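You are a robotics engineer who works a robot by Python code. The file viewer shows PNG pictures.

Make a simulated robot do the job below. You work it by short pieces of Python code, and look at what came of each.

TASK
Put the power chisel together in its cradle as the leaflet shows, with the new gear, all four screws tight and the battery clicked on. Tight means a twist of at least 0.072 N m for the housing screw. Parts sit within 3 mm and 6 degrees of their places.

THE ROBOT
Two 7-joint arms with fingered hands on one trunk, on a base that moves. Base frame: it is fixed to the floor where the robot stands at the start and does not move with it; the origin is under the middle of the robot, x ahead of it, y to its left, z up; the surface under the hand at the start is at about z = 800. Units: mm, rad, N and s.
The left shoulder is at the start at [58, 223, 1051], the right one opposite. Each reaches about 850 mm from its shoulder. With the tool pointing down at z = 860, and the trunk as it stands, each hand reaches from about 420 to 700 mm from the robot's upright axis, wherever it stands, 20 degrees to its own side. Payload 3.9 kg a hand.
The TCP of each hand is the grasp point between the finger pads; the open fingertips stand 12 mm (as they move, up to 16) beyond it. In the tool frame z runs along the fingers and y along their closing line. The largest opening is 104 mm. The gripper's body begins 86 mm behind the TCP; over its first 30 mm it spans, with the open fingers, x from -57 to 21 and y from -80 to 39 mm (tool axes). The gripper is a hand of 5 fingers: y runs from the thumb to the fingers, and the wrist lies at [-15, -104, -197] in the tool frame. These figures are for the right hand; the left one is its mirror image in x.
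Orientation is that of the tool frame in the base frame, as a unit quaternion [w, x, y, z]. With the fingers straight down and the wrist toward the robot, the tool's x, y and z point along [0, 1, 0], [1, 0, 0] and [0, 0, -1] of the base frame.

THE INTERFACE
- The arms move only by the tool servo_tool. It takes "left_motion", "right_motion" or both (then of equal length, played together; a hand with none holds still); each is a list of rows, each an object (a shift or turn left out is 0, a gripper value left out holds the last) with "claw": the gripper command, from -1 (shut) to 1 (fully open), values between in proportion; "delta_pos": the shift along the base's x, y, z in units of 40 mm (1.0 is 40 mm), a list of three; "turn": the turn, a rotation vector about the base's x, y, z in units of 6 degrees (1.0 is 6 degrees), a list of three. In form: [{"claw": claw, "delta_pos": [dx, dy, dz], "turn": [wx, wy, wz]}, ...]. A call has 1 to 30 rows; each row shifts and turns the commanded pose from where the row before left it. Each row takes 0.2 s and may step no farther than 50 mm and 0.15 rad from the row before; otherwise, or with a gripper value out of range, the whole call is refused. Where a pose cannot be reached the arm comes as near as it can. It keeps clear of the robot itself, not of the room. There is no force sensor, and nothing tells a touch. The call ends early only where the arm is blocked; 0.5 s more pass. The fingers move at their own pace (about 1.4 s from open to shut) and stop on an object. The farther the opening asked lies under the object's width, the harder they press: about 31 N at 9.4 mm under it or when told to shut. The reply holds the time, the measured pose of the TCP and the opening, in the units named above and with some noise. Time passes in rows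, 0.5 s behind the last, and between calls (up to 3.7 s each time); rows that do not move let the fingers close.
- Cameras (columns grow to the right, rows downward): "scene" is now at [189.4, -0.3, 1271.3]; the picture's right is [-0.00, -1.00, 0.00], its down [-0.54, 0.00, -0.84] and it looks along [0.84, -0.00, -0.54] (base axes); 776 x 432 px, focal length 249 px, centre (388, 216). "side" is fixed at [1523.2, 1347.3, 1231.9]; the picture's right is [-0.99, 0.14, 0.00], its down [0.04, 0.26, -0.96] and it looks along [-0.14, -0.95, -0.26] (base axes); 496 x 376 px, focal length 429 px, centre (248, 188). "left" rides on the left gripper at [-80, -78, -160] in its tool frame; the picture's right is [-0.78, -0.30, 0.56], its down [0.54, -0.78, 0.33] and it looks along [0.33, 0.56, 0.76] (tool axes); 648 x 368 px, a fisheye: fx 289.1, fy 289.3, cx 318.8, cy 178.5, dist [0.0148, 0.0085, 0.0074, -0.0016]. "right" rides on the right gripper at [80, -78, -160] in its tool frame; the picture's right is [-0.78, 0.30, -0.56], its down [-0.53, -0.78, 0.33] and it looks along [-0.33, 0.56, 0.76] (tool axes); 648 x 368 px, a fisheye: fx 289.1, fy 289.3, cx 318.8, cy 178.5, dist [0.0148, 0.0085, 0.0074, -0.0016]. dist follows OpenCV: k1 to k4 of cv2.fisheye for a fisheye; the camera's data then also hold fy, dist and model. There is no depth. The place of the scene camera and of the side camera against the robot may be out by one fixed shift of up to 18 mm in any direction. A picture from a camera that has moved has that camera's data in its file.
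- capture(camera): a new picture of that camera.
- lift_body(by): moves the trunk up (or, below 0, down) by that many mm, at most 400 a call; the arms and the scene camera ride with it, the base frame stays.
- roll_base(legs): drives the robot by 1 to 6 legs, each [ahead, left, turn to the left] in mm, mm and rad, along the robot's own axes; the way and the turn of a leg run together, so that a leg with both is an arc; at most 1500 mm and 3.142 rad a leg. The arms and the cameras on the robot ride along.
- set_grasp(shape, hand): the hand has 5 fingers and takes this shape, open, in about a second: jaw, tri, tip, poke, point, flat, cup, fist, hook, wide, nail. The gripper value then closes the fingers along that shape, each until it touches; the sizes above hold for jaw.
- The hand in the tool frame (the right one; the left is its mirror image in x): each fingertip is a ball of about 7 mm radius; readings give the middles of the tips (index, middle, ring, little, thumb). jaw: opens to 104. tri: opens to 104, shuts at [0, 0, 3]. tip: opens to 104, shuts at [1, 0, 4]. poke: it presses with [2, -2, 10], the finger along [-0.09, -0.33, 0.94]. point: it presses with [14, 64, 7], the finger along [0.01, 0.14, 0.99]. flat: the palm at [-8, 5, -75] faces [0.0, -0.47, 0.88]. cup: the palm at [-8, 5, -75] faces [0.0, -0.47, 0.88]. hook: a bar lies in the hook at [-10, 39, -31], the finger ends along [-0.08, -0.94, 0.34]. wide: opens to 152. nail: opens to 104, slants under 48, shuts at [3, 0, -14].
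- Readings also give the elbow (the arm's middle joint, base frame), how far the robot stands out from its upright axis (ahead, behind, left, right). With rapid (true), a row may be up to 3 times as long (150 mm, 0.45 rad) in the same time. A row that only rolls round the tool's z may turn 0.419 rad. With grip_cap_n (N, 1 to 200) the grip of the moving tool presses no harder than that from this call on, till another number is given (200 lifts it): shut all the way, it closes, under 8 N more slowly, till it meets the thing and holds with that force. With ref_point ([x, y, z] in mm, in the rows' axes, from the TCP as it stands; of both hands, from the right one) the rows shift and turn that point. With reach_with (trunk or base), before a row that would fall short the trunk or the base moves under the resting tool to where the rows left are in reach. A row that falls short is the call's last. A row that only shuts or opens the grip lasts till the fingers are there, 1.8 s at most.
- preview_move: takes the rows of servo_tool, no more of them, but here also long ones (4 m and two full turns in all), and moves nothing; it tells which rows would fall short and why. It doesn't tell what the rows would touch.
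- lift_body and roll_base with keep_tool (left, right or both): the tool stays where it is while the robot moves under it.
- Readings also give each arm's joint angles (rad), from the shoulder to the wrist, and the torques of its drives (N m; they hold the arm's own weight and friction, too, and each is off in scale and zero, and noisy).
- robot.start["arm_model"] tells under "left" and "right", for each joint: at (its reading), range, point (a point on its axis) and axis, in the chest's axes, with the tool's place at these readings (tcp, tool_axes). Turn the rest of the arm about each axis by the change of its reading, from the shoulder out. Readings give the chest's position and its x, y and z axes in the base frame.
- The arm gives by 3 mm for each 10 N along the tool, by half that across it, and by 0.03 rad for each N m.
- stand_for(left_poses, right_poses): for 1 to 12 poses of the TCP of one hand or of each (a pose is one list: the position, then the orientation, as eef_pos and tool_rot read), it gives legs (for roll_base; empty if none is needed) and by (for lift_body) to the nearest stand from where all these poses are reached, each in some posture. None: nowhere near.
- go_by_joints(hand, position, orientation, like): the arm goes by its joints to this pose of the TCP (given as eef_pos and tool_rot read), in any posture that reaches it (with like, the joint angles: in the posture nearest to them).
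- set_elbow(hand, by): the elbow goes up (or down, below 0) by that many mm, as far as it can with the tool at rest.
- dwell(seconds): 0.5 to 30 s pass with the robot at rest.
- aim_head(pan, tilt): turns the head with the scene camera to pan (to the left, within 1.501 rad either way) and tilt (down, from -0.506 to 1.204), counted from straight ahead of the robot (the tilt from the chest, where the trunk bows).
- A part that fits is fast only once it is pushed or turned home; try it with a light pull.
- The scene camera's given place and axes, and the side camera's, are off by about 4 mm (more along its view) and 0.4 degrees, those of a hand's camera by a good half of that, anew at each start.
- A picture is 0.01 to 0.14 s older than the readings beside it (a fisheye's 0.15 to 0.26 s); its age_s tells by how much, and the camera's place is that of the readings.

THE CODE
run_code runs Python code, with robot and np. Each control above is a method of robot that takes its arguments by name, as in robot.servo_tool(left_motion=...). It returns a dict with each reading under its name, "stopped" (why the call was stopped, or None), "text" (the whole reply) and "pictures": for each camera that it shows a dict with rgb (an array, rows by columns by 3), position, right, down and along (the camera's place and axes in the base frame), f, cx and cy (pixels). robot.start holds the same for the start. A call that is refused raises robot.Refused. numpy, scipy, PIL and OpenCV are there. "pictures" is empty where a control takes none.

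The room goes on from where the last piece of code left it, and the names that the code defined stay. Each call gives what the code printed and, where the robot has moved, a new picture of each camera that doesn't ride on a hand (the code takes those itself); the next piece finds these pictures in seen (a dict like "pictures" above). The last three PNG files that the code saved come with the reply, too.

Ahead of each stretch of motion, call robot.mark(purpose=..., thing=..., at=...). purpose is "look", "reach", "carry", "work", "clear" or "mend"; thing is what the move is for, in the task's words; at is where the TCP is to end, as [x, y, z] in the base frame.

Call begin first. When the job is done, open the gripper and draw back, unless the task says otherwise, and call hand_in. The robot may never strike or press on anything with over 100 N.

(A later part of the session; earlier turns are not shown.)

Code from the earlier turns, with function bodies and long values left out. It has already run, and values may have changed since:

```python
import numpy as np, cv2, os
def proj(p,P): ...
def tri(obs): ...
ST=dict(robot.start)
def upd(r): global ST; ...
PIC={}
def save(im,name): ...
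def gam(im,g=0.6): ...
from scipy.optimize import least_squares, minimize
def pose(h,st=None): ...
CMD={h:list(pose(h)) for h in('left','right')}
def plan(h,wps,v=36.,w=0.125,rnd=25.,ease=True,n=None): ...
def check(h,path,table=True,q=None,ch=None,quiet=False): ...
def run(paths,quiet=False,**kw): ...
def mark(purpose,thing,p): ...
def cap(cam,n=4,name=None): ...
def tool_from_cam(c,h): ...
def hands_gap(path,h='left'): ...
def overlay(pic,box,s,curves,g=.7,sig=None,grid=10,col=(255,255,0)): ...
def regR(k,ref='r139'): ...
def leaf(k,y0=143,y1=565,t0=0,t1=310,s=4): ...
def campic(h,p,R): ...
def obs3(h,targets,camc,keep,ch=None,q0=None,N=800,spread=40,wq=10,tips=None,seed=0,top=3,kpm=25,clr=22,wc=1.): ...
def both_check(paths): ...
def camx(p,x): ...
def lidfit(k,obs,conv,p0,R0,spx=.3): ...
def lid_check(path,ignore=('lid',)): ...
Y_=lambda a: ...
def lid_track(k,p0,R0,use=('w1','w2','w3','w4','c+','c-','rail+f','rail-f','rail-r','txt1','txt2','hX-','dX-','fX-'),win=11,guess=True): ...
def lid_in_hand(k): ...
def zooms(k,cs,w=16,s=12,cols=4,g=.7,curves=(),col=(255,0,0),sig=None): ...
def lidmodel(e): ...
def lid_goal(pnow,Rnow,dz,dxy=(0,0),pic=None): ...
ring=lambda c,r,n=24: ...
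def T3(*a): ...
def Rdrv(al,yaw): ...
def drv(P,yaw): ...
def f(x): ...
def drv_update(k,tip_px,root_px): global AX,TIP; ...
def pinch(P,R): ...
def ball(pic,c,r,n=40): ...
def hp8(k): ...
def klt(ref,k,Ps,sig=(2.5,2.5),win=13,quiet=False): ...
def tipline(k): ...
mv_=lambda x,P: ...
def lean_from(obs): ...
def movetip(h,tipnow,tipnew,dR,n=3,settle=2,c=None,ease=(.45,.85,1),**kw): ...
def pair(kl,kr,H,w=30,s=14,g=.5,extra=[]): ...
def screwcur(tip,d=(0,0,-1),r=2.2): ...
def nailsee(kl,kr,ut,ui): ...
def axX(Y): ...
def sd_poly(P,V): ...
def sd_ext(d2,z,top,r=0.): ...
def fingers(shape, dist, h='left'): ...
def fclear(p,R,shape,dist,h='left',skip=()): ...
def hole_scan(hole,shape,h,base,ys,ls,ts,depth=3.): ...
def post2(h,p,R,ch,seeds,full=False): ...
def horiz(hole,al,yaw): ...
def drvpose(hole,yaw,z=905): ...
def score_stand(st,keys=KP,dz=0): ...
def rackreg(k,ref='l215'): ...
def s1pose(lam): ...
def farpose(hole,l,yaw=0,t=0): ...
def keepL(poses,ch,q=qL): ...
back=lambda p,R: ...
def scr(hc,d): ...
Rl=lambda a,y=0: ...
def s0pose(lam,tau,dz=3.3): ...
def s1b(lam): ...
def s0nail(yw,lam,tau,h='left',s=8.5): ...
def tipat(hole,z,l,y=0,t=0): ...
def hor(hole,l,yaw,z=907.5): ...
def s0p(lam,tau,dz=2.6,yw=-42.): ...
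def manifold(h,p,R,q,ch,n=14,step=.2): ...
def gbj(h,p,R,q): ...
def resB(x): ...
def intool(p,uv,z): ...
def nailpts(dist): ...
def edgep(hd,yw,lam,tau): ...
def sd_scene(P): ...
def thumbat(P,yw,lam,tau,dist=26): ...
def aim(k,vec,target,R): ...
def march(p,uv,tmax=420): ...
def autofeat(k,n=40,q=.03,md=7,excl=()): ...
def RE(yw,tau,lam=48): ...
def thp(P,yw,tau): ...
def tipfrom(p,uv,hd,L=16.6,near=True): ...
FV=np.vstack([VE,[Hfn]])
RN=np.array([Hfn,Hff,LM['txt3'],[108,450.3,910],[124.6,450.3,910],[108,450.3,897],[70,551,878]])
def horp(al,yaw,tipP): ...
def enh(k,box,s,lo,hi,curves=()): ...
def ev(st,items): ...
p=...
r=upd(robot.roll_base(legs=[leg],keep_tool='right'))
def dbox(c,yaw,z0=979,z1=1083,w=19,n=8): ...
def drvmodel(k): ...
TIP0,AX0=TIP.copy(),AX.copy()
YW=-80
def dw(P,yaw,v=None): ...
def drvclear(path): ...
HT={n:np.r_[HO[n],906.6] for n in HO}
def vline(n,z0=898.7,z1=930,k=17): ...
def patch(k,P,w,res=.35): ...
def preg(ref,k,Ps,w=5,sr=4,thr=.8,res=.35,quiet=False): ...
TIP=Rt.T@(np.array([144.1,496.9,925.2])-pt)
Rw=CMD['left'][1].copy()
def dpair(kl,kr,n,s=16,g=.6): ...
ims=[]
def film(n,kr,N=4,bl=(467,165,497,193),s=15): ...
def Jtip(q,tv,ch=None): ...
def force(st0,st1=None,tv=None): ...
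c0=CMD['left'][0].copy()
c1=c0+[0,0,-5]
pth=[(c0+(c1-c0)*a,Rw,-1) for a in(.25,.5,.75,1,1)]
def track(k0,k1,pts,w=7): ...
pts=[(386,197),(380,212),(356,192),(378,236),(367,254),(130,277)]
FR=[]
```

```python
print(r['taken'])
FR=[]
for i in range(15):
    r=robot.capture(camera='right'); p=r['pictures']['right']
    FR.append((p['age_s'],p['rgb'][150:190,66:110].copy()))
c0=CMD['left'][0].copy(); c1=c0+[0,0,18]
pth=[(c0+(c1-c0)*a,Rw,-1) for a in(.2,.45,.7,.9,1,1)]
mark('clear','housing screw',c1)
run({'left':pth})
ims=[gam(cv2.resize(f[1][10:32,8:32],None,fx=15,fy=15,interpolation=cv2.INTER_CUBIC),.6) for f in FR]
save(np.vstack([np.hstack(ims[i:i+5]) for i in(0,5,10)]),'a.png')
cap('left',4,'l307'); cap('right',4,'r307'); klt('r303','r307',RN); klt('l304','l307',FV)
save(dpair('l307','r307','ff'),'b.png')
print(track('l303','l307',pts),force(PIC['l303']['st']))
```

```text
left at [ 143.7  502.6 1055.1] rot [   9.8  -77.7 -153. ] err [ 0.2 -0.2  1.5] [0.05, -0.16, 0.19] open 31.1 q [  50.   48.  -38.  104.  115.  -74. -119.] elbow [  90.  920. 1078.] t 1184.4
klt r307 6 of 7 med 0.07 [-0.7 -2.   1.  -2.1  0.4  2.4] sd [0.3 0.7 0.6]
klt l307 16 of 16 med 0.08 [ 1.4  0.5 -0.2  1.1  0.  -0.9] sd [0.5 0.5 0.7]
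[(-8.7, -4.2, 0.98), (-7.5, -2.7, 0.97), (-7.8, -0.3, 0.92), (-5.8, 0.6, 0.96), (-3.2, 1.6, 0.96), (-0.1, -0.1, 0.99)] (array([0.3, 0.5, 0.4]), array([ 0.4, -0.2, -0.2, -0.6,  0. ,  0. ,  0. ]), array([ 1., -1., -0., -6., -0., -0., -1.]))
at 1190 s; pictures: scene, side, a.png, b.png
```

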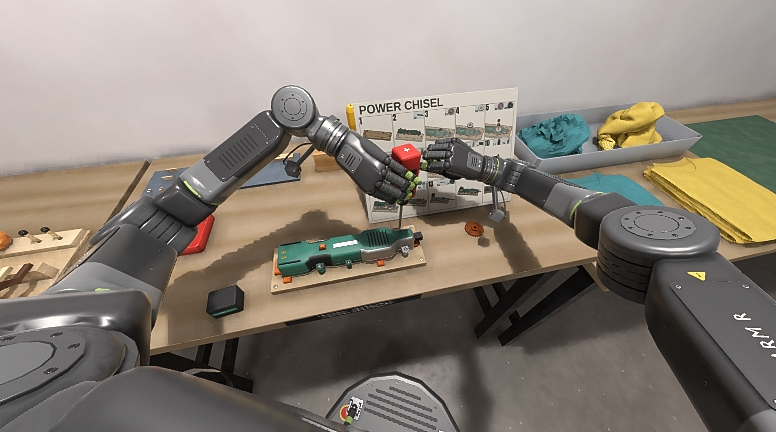

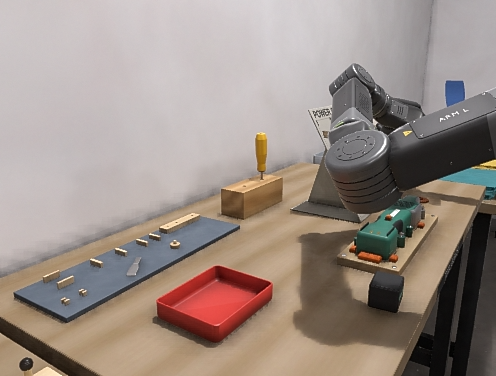

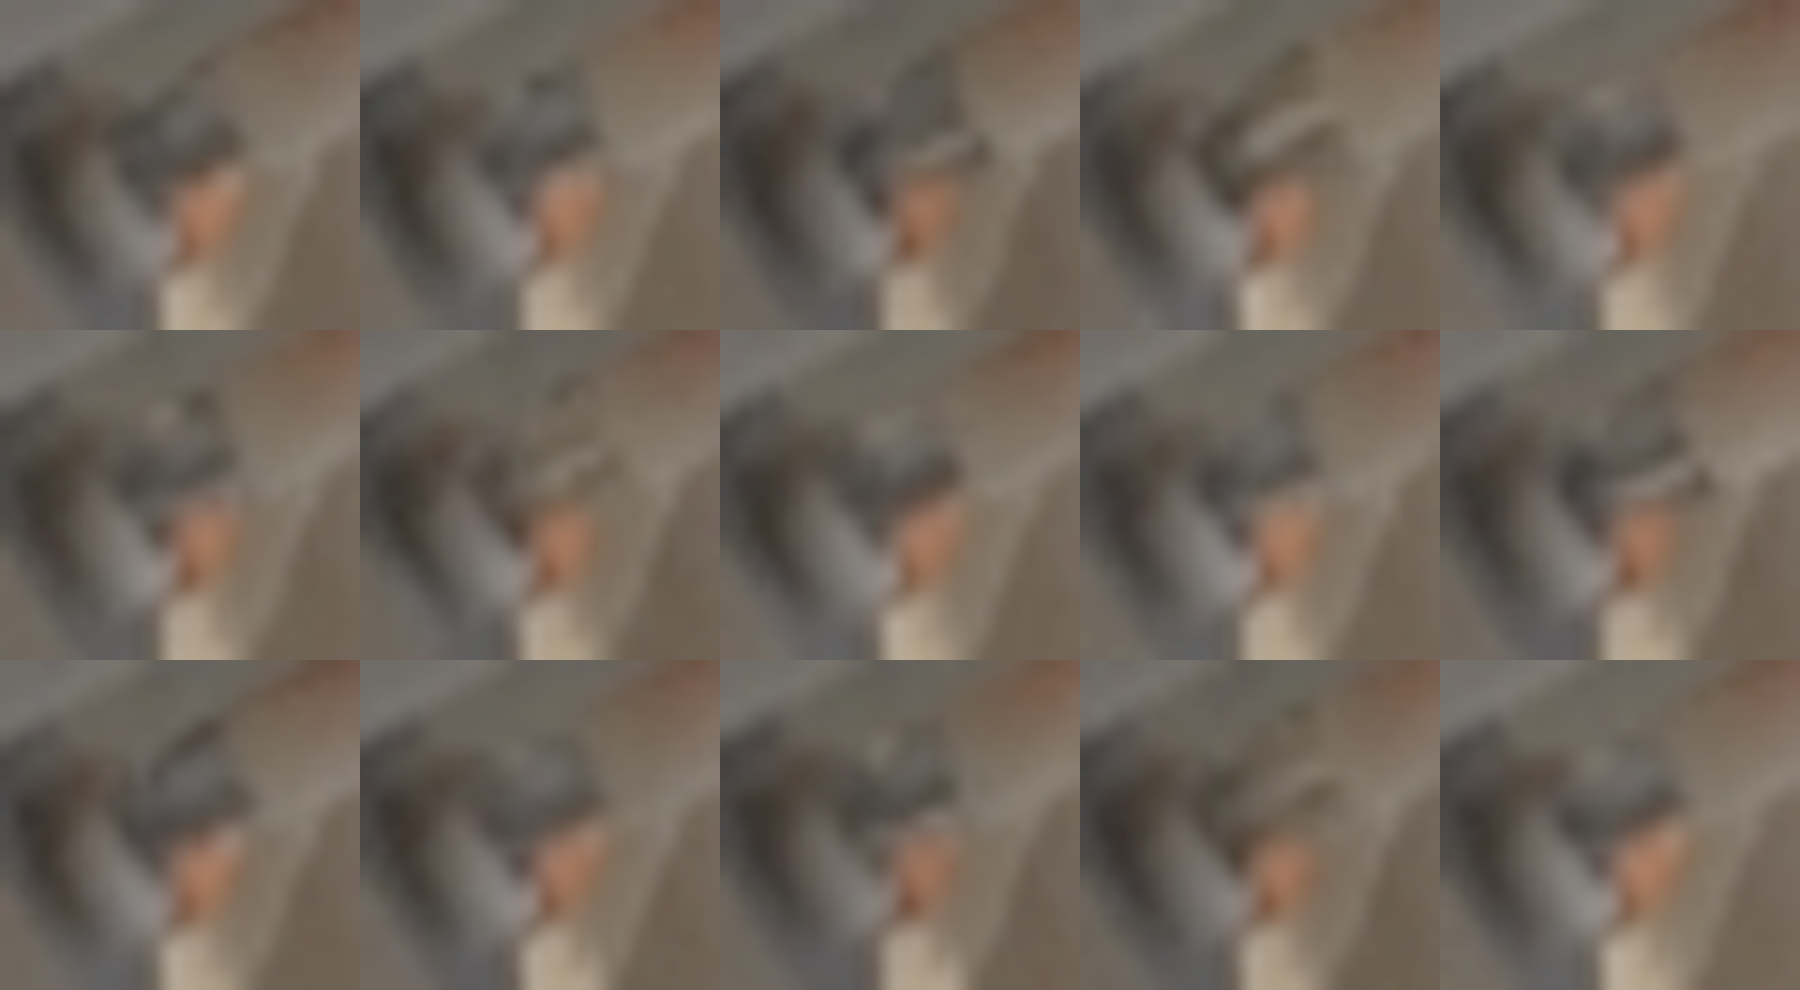

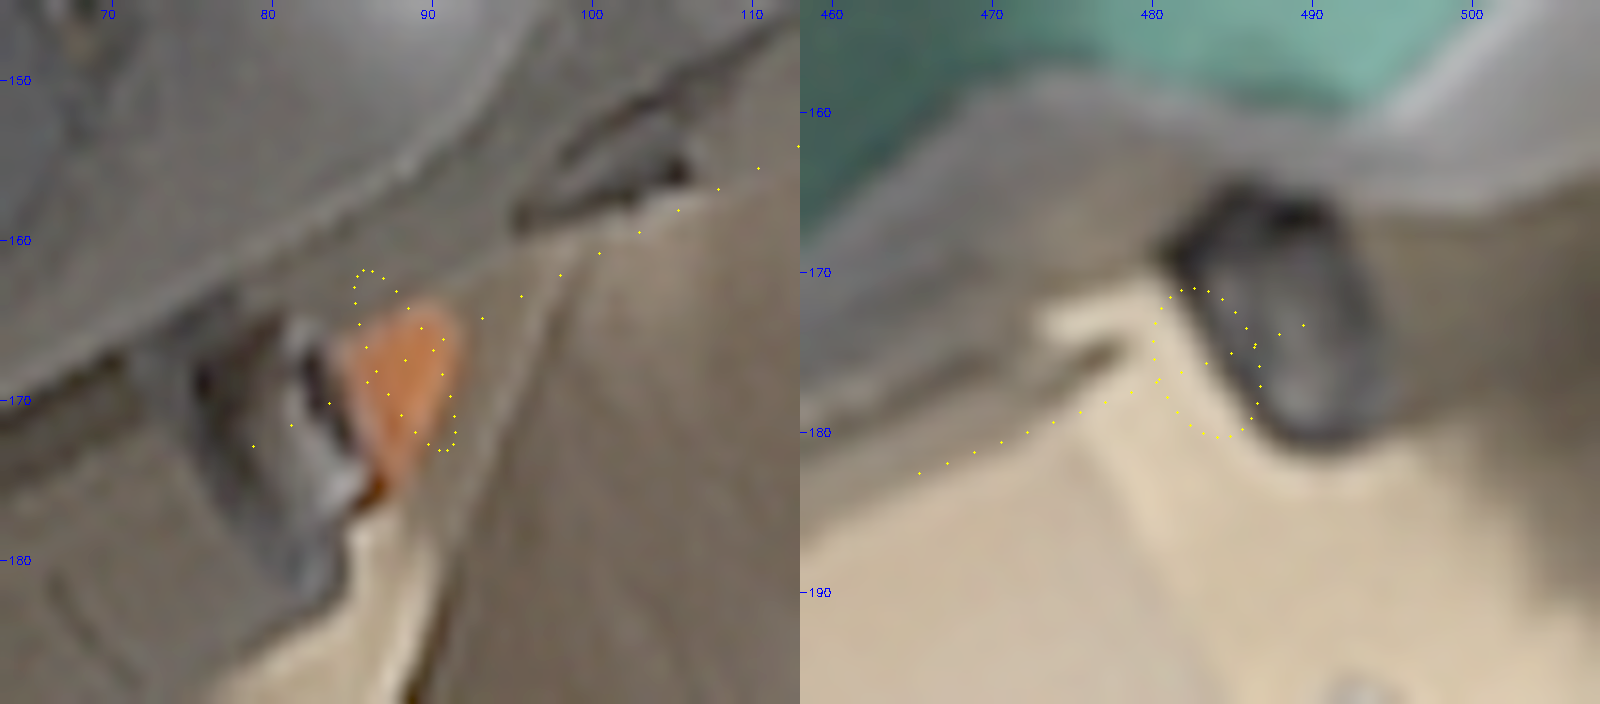

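```python
X=np.array([f[1].astype(float) for f in FR])
ref=X.mean(0)
# normalise brightness by the surroundings, align by phase correlation
Y=[]
for x in X:
    g=x.mean(2).astype(np.float32); s,_=cv2.phaseCorrelate(ref.mean(2).astype(np.float32),g)
    M=np.float32([[1,0,-s[0]],[0,1,-s[1]]]); x=cv2.warpAffine(x.astype(np.float32),M,(x.shape[1],x.shape[0]),flags=cv2.INTER_CUBIC,borderMode=cv2.BORDER_REPLICATE)
    Y.append(x/x.mean((0,1))*ref.mean((0,1)))
Y=np.array(Y); B=Y[:,12:23,17:28].reshape(len(Y),-1); B-=B.mean(0)
u_,s_,vt=np.linalg.svd(B,full_matrices=False); print(s_.round(0))
ph=np.degrees(np.arctan2(u_[:,1],u_[:,0])); print(ph.round(0),np.hypot(u_[:,0],u_[:,1]).round(2)); print((np.diff(ph)%360).round(0)); print([f[0] for f in FR])
sd=Y.std(0).mean(2); im=cv2.resize(np.clip(sd*40,0,255).astype(np.uint8),None,fx=18,fy=18,interpolation=cv2.INTER_NEAREST)
save(np.hstack([np.dstack([im]*3),gam(cv2.resize(Y.mean(0).clip(0,255).astype(np.uint8),None,fx=18,fy=18,interpolation=cv2.INTER_NEAREST),.6)]),'a.png')
```

```text
[240. 202. 133. 103.  74.  62.  52.  45.  36.  28.  25.  25.  22.  18.   0.]
[ 130. -156.  -48.   46.  158. -111.   22.  153. -119.  -54.  118.  159. -110.   48.  162.] [0.3 0.2 0.5 0.6 0.3 0.2 0.4 0.3 0.3 0.6 0.2 0.2 0.3 0.4 0.3]
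[ 74. 109.  93. 112.  90. 133. 131.  89.  65. 172.  41.  91. 158. 114.]
[0.236, 0.232, 0.229, 0.249, 0.245, 0.218, 0.238, 0.221, 0.218, 0.248, 0.221, 0.241, 0.237, 0.224, 0.22]
at 1190 s; pictures: a.png
```

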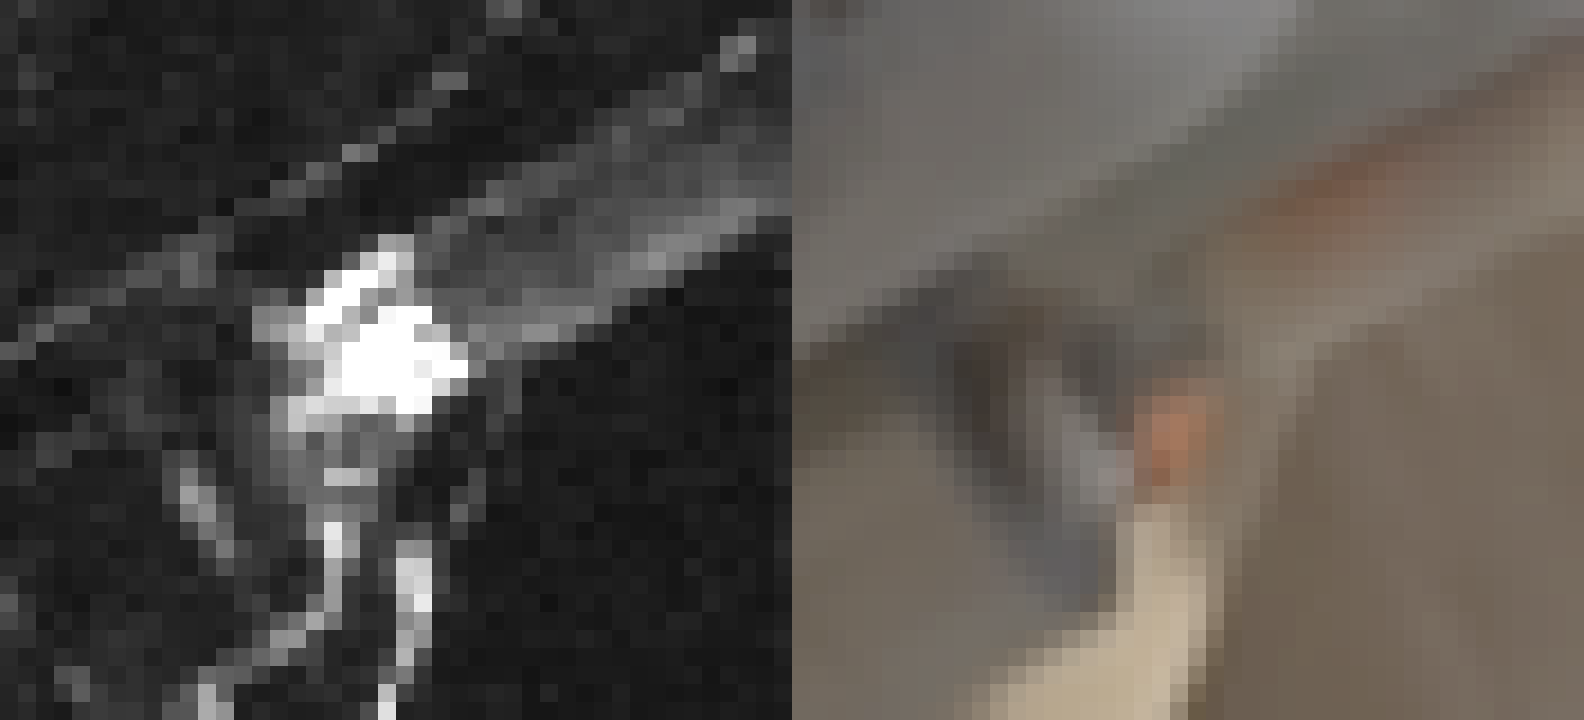

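```python
T=tri([(PIC['l307'],478.7,174.7),(PIC['r307'],95.3,159.2)]); print(T)
pt,Rt=tool_from_cam(PIC['l307'],'left'); print('old model',pt+Rt@TIP)
TIP=Rt.T@(T[0]-pt); print(TIP)
save(np.vstack([overlay(PIC['l307'],(350,160,510,240),10,[drvmodel('l307')],g=.7),overlay(PIC['r307'],(75,90,235,175),10,[drvmodel('l307')],g=.7)]),'a.png')
```

```text
(array([142.4, 499.2, 913.2]), [array([-0.1, -0.3]), array([0.1, 0.3])])
old model [146.4 498.3 909.9]
[-113.4    7.4   83.6]
at 1190 s; pictures: a.png
```

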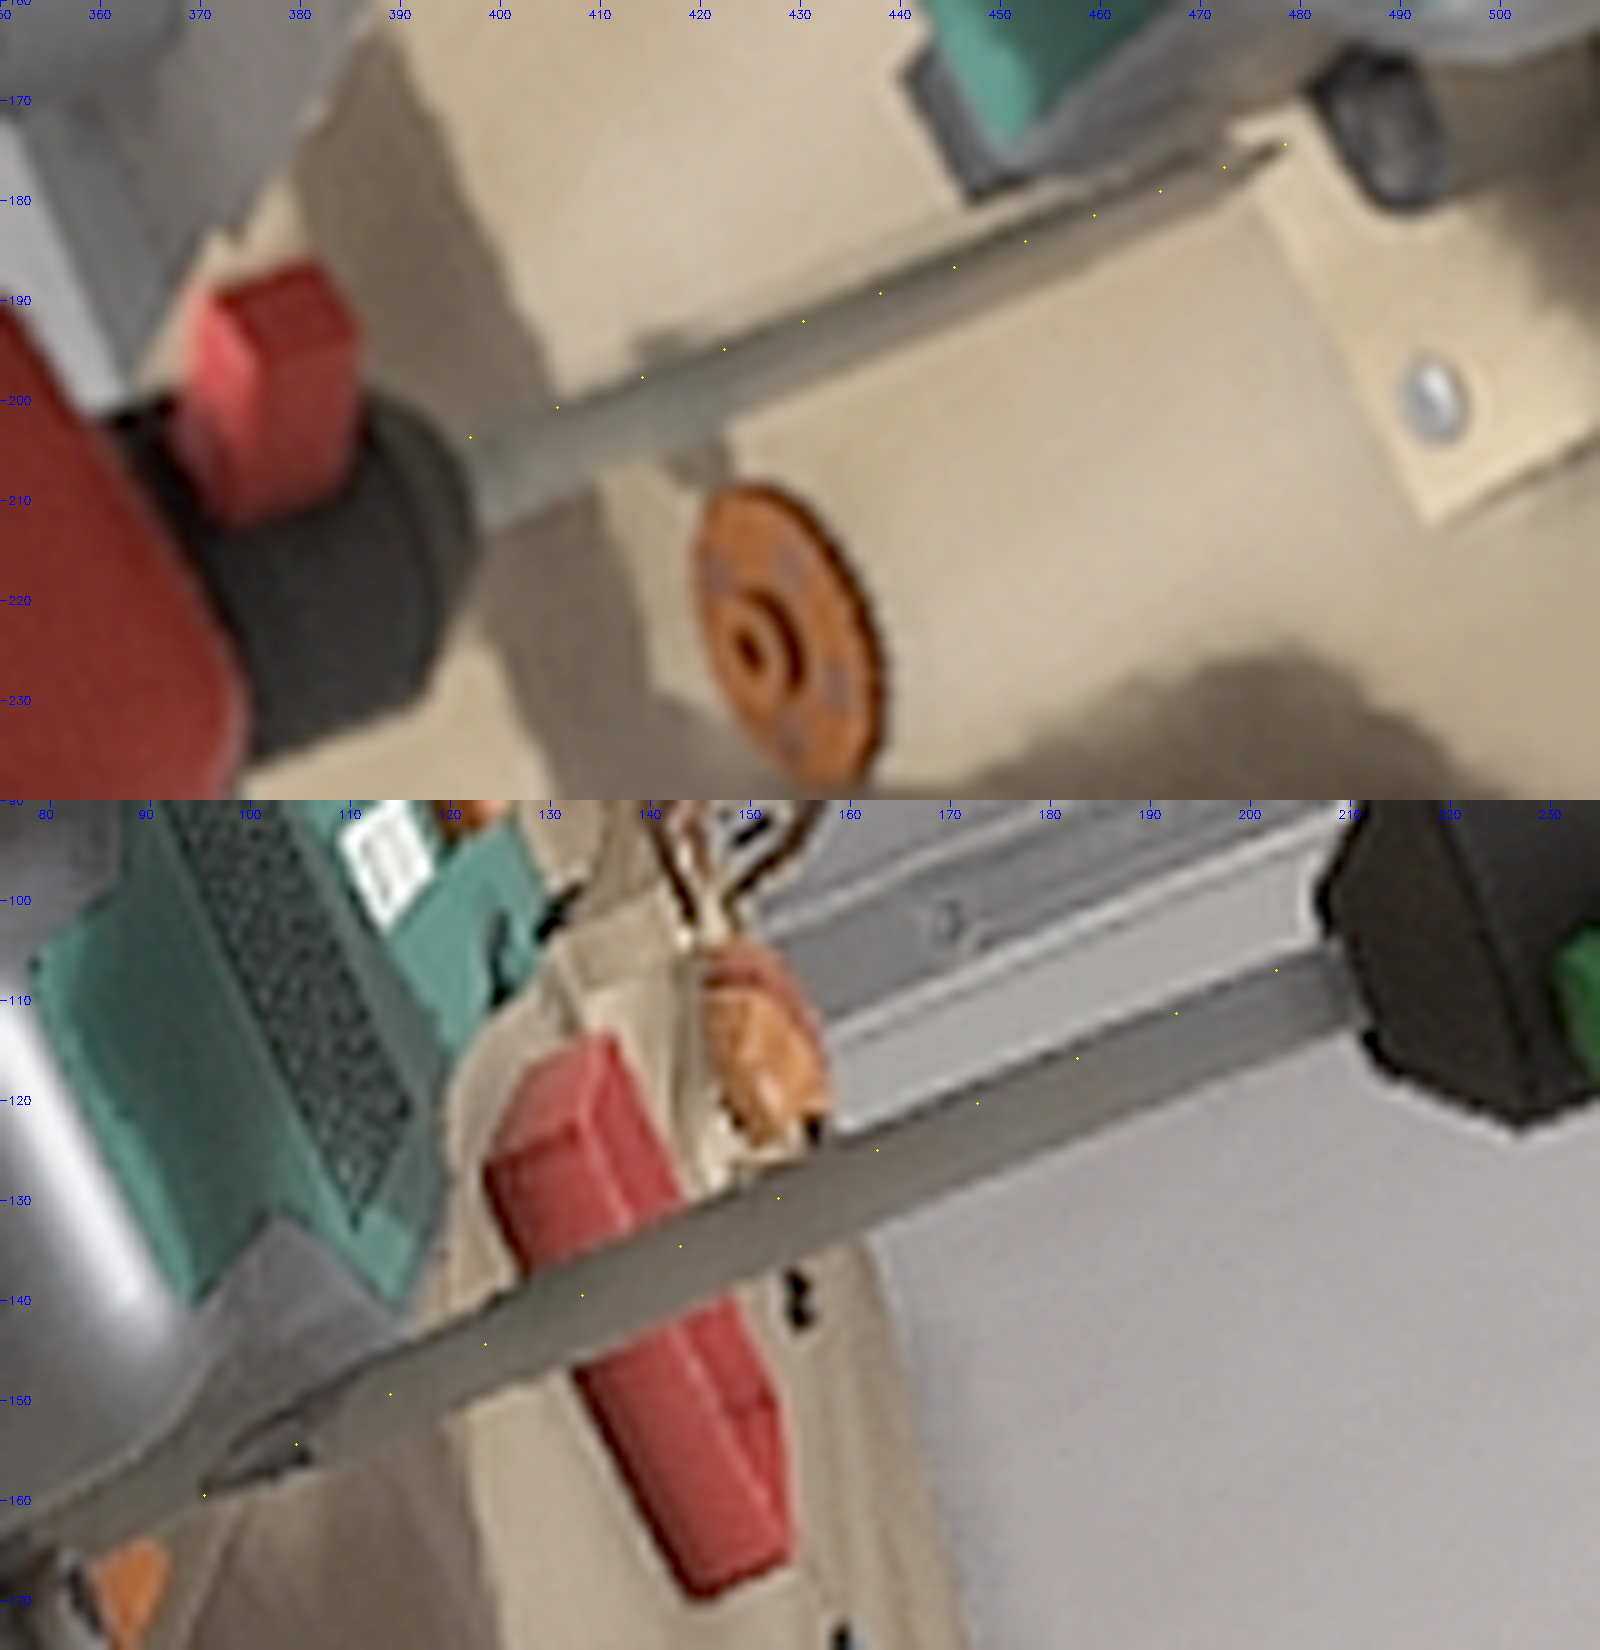

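```python
Tr=tri([(PIC['l307'],398,208.5),(PIC['r307'],209.5,108.8)]); print(Tr, np.linalg.norm(Tr[0]-T[0]))
a=(Tr[0]-T[0]); a/=np.linalg.norm(a); print('axis now',a.round(3)*1000); AX=Rt.T@a
# command-to-true offset of the tip
def tipoff(k): return drvmodel(k)[0]-(CMD['left'][0]+CMD['left'][1]@TIP)
OFF=tipoff('l307'); print(OFF, tipoff('l307'))
OFFd=np.array([-0.4,-0.3,-0.3])
wps=[dw([143,498,936],YW,14),dw([116,497,942],YW,20),dw([89.6,496.6,934],YW,20),dw([89.6,496.6,913],YW,9)]
path=plan('left',wps); check('left',path); print(hands_gap(path,'left'),[(p+R@TIP).round().tolist() for p,R,c in path])
mark('carry','powered screwdriver',path[-1][0])
run({'left':path+[path[-1]]*2})
cap('left',4,'l308'); cap('right',4,'r308'); klt('r303','r308',RN); klt('l307','l308',FV)
print(drvmodel('l308')[0])
save(dpair('l308','r308','fn'),'a.png')
```

```text
(array([ 147.9,  509.1, 1001.6]), [array([-0.1, -0.4]), array([0.1, 0.4])]) 89.12525208439003
axis now [ 62. 111. 992.]
[ 1.3 -2.1  0.6] [ 1.3 -2.1  0.6]
left 9 rows; ik err 0.0 q [  54.   46.  -45.  116.  105.  -71. -103.] {}
56 [[141.0, 501.0, 916.0], [142.0, 500.0, 925.0], [139.0, 498.0, 935.0], [124.0, 497.0, 940.0], [105.0, 497.0, 938.0], [92.0, 497.0, 932.0], [90.0, 497.0, 924.0], [90.0, 497.0, 916.0], [90.0, 497.0, 913.0]]
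left at [  82.   482.6 1055.1] rot [  15.3  -70.6 -158.1] err [-1.  -0.1  1.9] [-0.24, -0.08, 0.17] open 31.6 q [  54.   46.  -44.  116.  104.  -71. -103.] elbow [ 102.  907. 1083.] t 1192.7
klt r308 3 of 7 med 0.01 [-0.8 -0.1 -0.1 -0.5  0.2 -0.9] sd [0.3 0.9 0.6]
klt l308 10 of 16 med 0.18 [-0.2  0.4  0.7  0.   0.3  0.7] sd [0.5 0.6 0.8]
[ 90.5 493.9 916.8]
at 1198 s; pictures: scene, side, a.png
```

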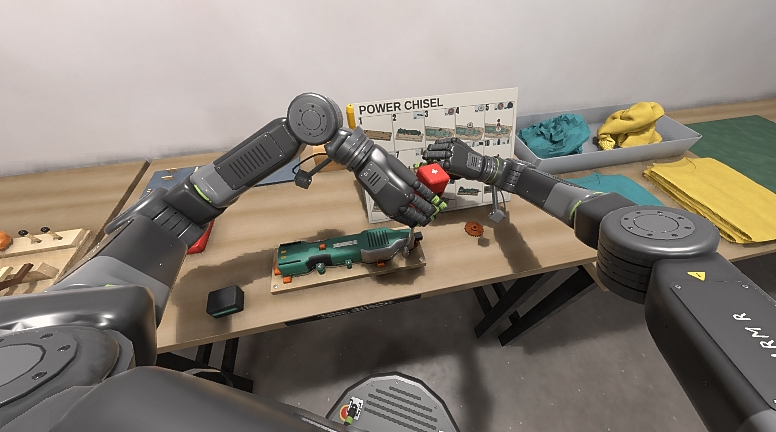

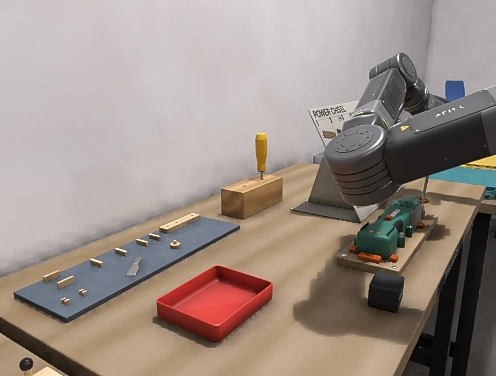

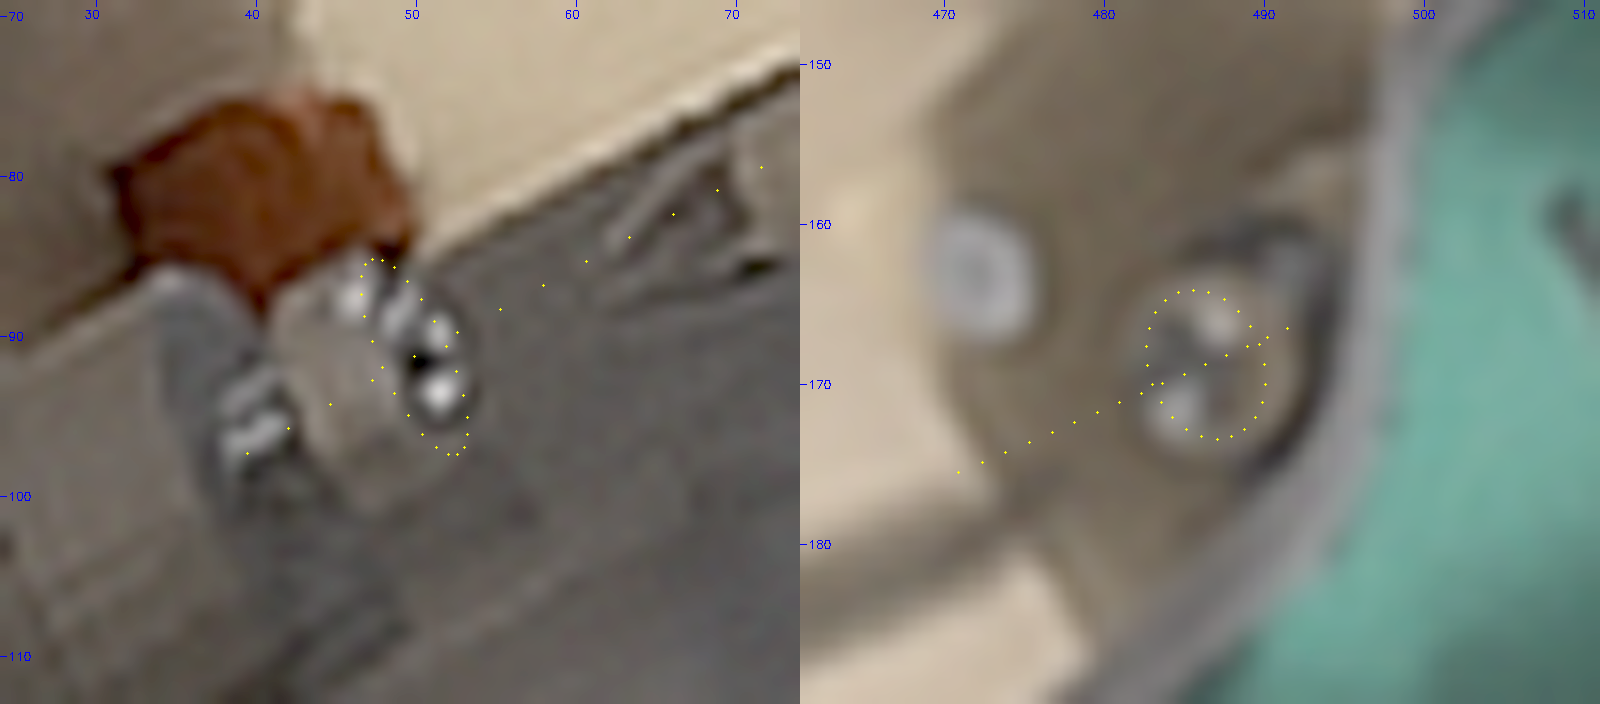

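```python
cap('scene',6,'s27')
print(PIC['l308']['position'],PIC['r308']['position'],PIC['s27']['position'])
def drvm(k,L=216,n=19):
    pt,Rt=tool_from_cam(PIC[k],'left'); t0=pt+Rt@TIP; return np.linspace(t0,t0+Rt@AX*L,n)
A=overlay(PIC['s27'],(385,155,465,270),9,[drvm('l308'),np.array(list(HT.values())),np.array(FV)],g=.7)
B=overlay(PIC['r308'],(40,0,300,115),9,[drvm('l308')],g=.7)
B=cv2.resize(B,None,fx=.5,fy=.5); C=overlay(PIC['l308'],(240,150,500,265),9,[drvm('l308')],g=.7); C=cv2.resize(C,None,fx=.5,fy=.5)
BC=np.vstack([B,C]); BC=cv2.resize(BC,(BC.shape[1],A.shape[0]))
save(np.hstack([A,BC]),'a.png')
```

```text
[ 125.5  662.4 1109.8] [101.  299.5 972.5] [-211.   601.  1394.8]
at 1202 s; pictures: a.png
```

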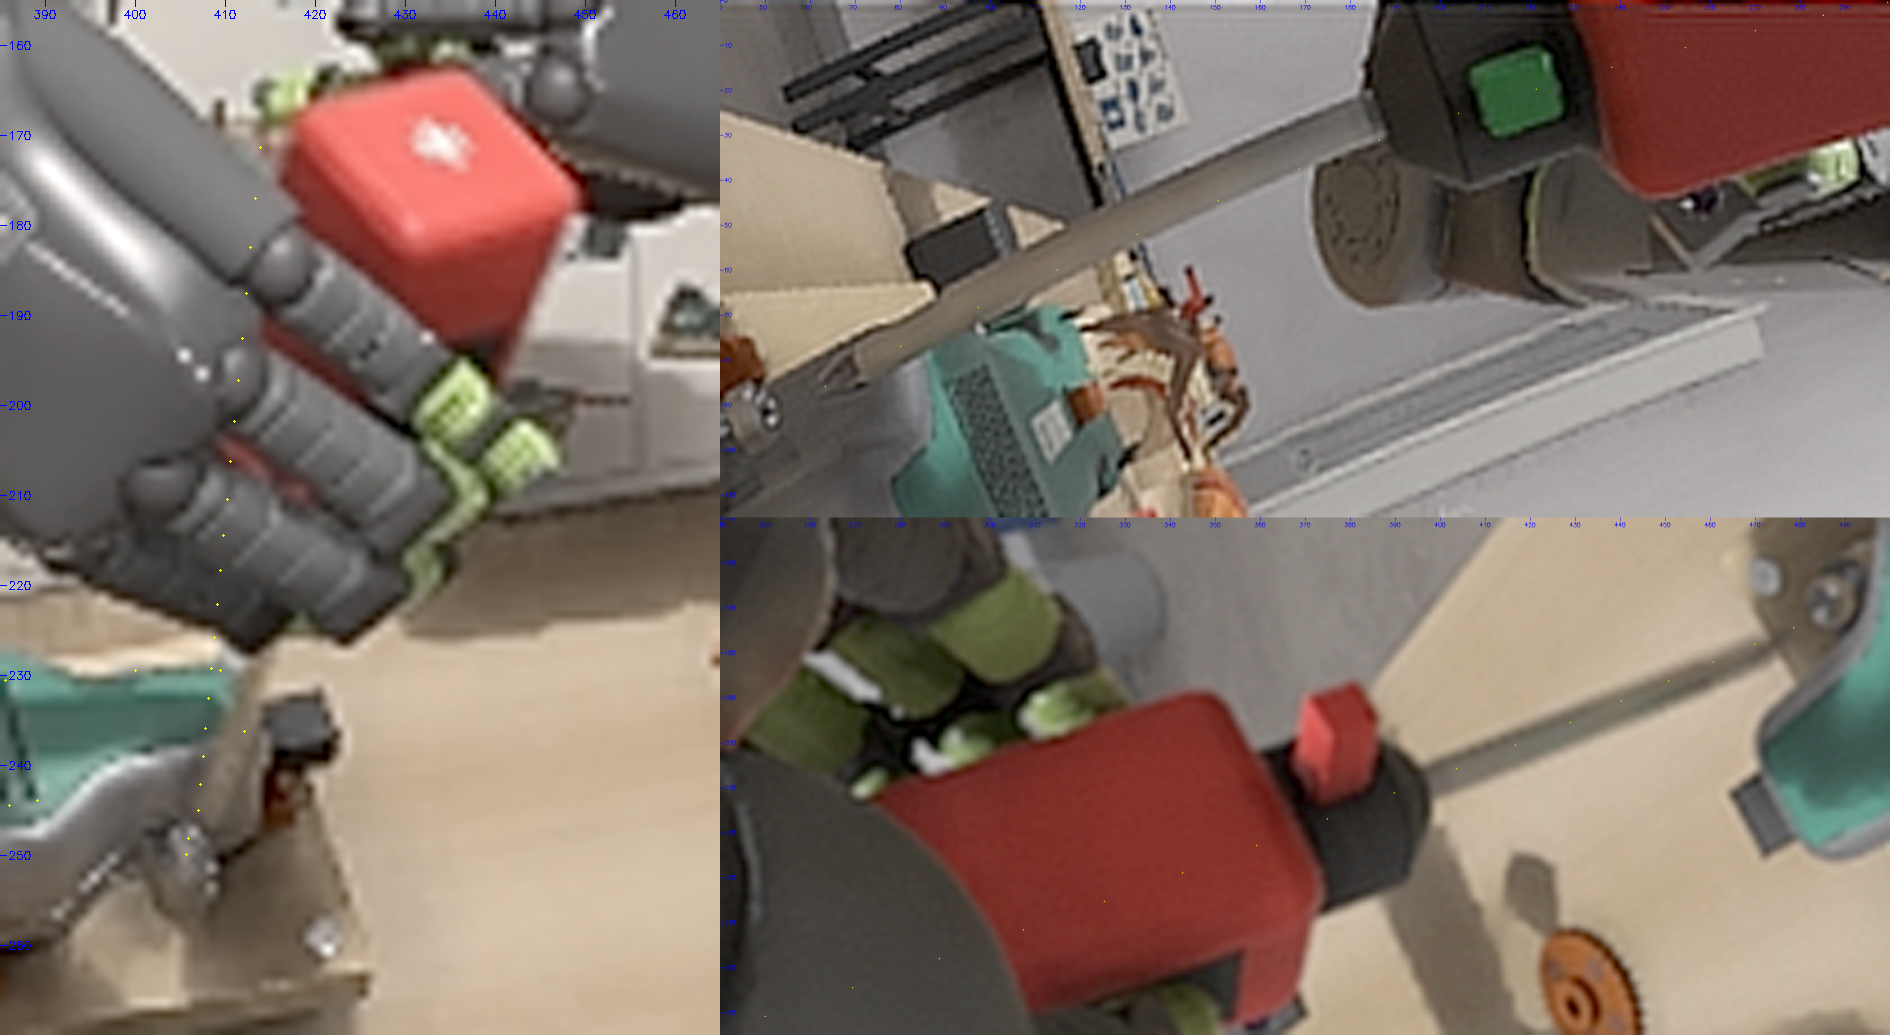

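```python
T=tri([(PIC['l308'],478.6,174.8),(PIC['r308'],61.3,86.5)]); print(T, drvmodel('l308')[0])
def fit_axis(t0,obs_top,obs_shaft,a0):
    def res(x):
        a=np.array([x[0],x[1],1.]); a/=np.linalg.norm(a); r=[]
        for k,u,v in obs_top: r+=list((proj(PIC[k],(t0+a*216)[None])[0]-[u,v])*[1,.4]/.7)
        for k,u,v in obs_shaft:
            L=proj(PIC[k],np.linspace(t0+a*50,t0+a*110,241)); i=np.linalg.norm(L-[u,v],axis=1).argmin(); d=L[min(i+1,240)]-L[max(i-1,0)]; d/=np.linalg.norm(d)
            r.append(np.cross(d,np.array([u,v])-L[i])/.5)
        return np.array(r)
    o=least_squares(res,a0,diff_step=1e-3,x_scale=.01); a=np.r_[o.x,1]; print('axis',o.x.round(3),'res',o.fun.round(1)); return a/np.linalg.norm(a)
t0=T[0]*.6+drvmodel('l308')[0]*.4
a=fit_axis(t0,[('s27',433.4,171.3)],[('r308',184.5,25.),('l308',398,208.5)],[-.04,-.11])
pt,Rt=tool_from_cam(PIC['l308'],'left'); AX=Rt.T@a; TIP=Rt.T@(t0-pt); print(TIP,AX.round(3)*1000,AX0*1000)
print(tipoff('l308'))
```

```text
(array([ 90.4, 492.8, 915.7]), [array([-0.1, -0.1]), array([0.1, 0.2])]) [ 90.5 493.9 916.8]
axis [-0.  -0.1] res [ 0.5  1.  -1.3 -1.3]
[-113.4    7.7   84.5] [ 830.  -57. -554.] [ 809.   -34.5 -586.8]
[ 0.9 -2.7  3.8]
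at 1202 s; pictures: none, as the robot has not moved
```

```python
OFF=tipoff('l308')
path=plan('left',[dw(np.array([89.3,496.3,910.])-OFF,YW,6)],w=.04); check('left',path)
mark('work','housing screw',path[-1][0])
run({'left':path+[path[-1]]*2})
cap('left',4,'l309'); cap('right',4,'r309'); klt('r308','r309',RN); klt('l307','l309',FV)
print(drvmodel('l309')[0])
save(dpair('l309','r309','fn'),'a.png')
```

```text
left 6 rows; ik err 0.0 q [  43.   52.  -37.  117.  112.  -66. -115.] {}
left at [  86.3  506.3 1048.8] rot [  11.4  -80.5 -152.4] err [-0.6  0.1  1.1] [0.33, -0.0, -0.07] open 30.9 q [  45.   52.  -38.  118.  112.  -65. -115.] elbow [  75.  948. 1075.] t 1204.4
klt r309 5 of 7 med 0.08 [-1.1 -0.4  0.1 -1.   0.  -1.3] sd [0.4 0.6 0.4]
klt l309 10 of 16 med 0.17 [ 0.8 -0.5 -0.7 -0.   0.  -0. ] sd [0.5 0.5 0.6]
[ 88.3 497.  906.5]
at 1209 s; pictures: scene, side, a.png
```

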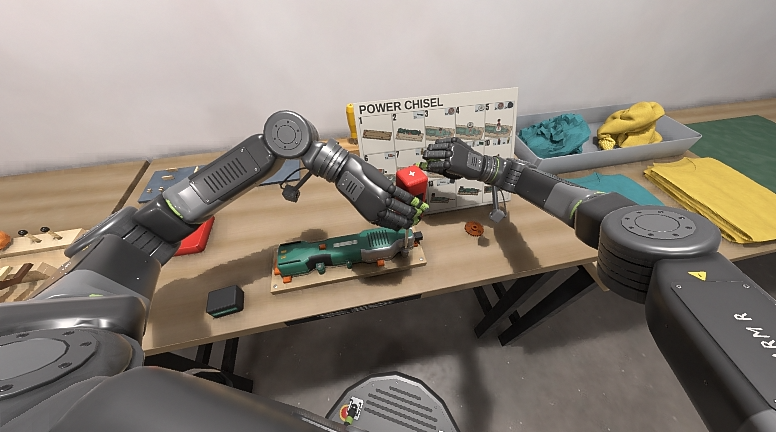

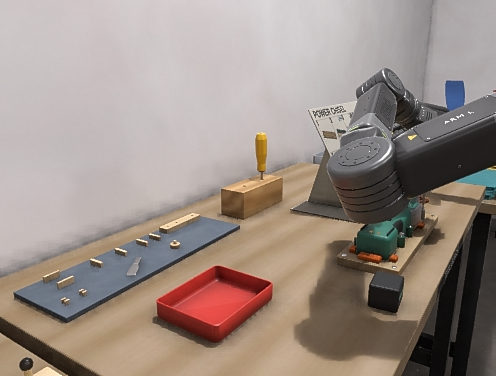

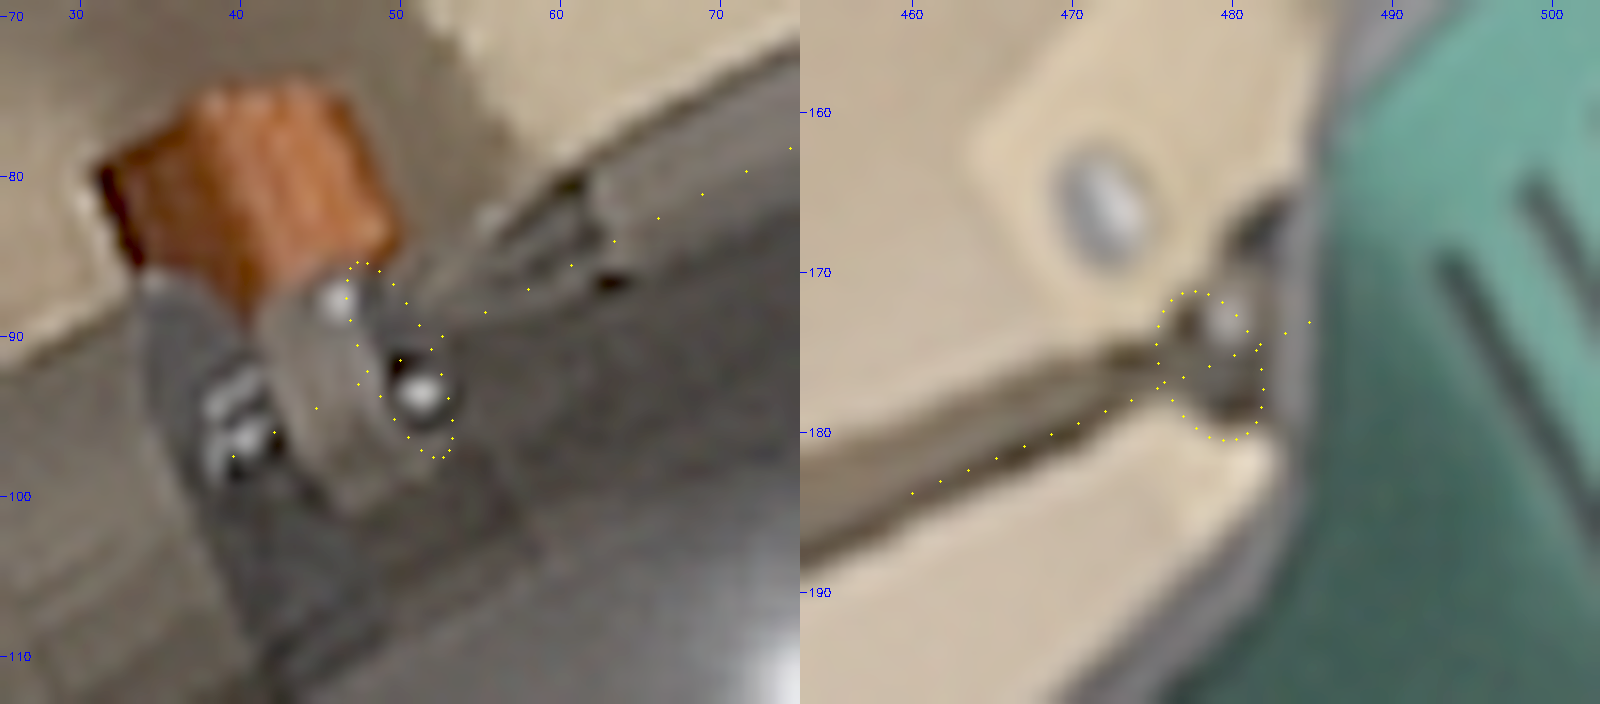

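```python
Rw=CMD['left'][1].copy(); c0=CMD['left'][0].copy(); c1=c0+[1.2,-.5,0]; c2=c1+[0,0,-8]
base=PIC['l309']['st']
mark('work','housing screw',c2+[0,0,-5])
run({'left':[(c1,Rw,-1)]+[(c1+(c2-c1)*a,Rw,-1) for a in(.15,.4,.7,1,1)]})
print(force(base)[0])
def series(n,box,cam='right'):
    out=[]
    for i in range(n):
        p=robot.capture(camera=cam)['pictures'][cam]; out.append(p['rgb'][box[1]:box[3],box[0]:box[2]].copy())
    return out
BX=(28,68,76,112)
F1=series(20,BX)
upd(robot.dwell(seconds=.5)); print(ST['time'],force(base)[0])
def sheet(F,crop=(6,8,42,36),s=10,cols=5):
    ims=[gam(cv2.resize(f[crop[1]:crop[3],crop[0]:crop[2]],None,fx=s,fy=s,interpolation=cv2.INTER_CUBIC),.6) for f in F]
    while len(ims)%cols: ims.append(ims[0]*0)
    return np.vstack([np.hstack(ims[i:i+cols]) for i in range(0,len(ims),cols)])
save(sheet(F1),'a.png')
```

```text
left at [  87.7  504.8 1043.8] rot [  11.5  -81.2 -151.9] err [-0.4 -0.8  4.1] [-0.28, -0.01, 0.05] open 31.3 q [  44.   52.  -38.  117.  112.  -65. -116.] elbow [  72.  948. 1068.] t 1211.0
[-0.2  1.1  9. ]
1222.4 [-0.   0.9  6. ]
at 1223 s; pictures: scene, side, a.png
```

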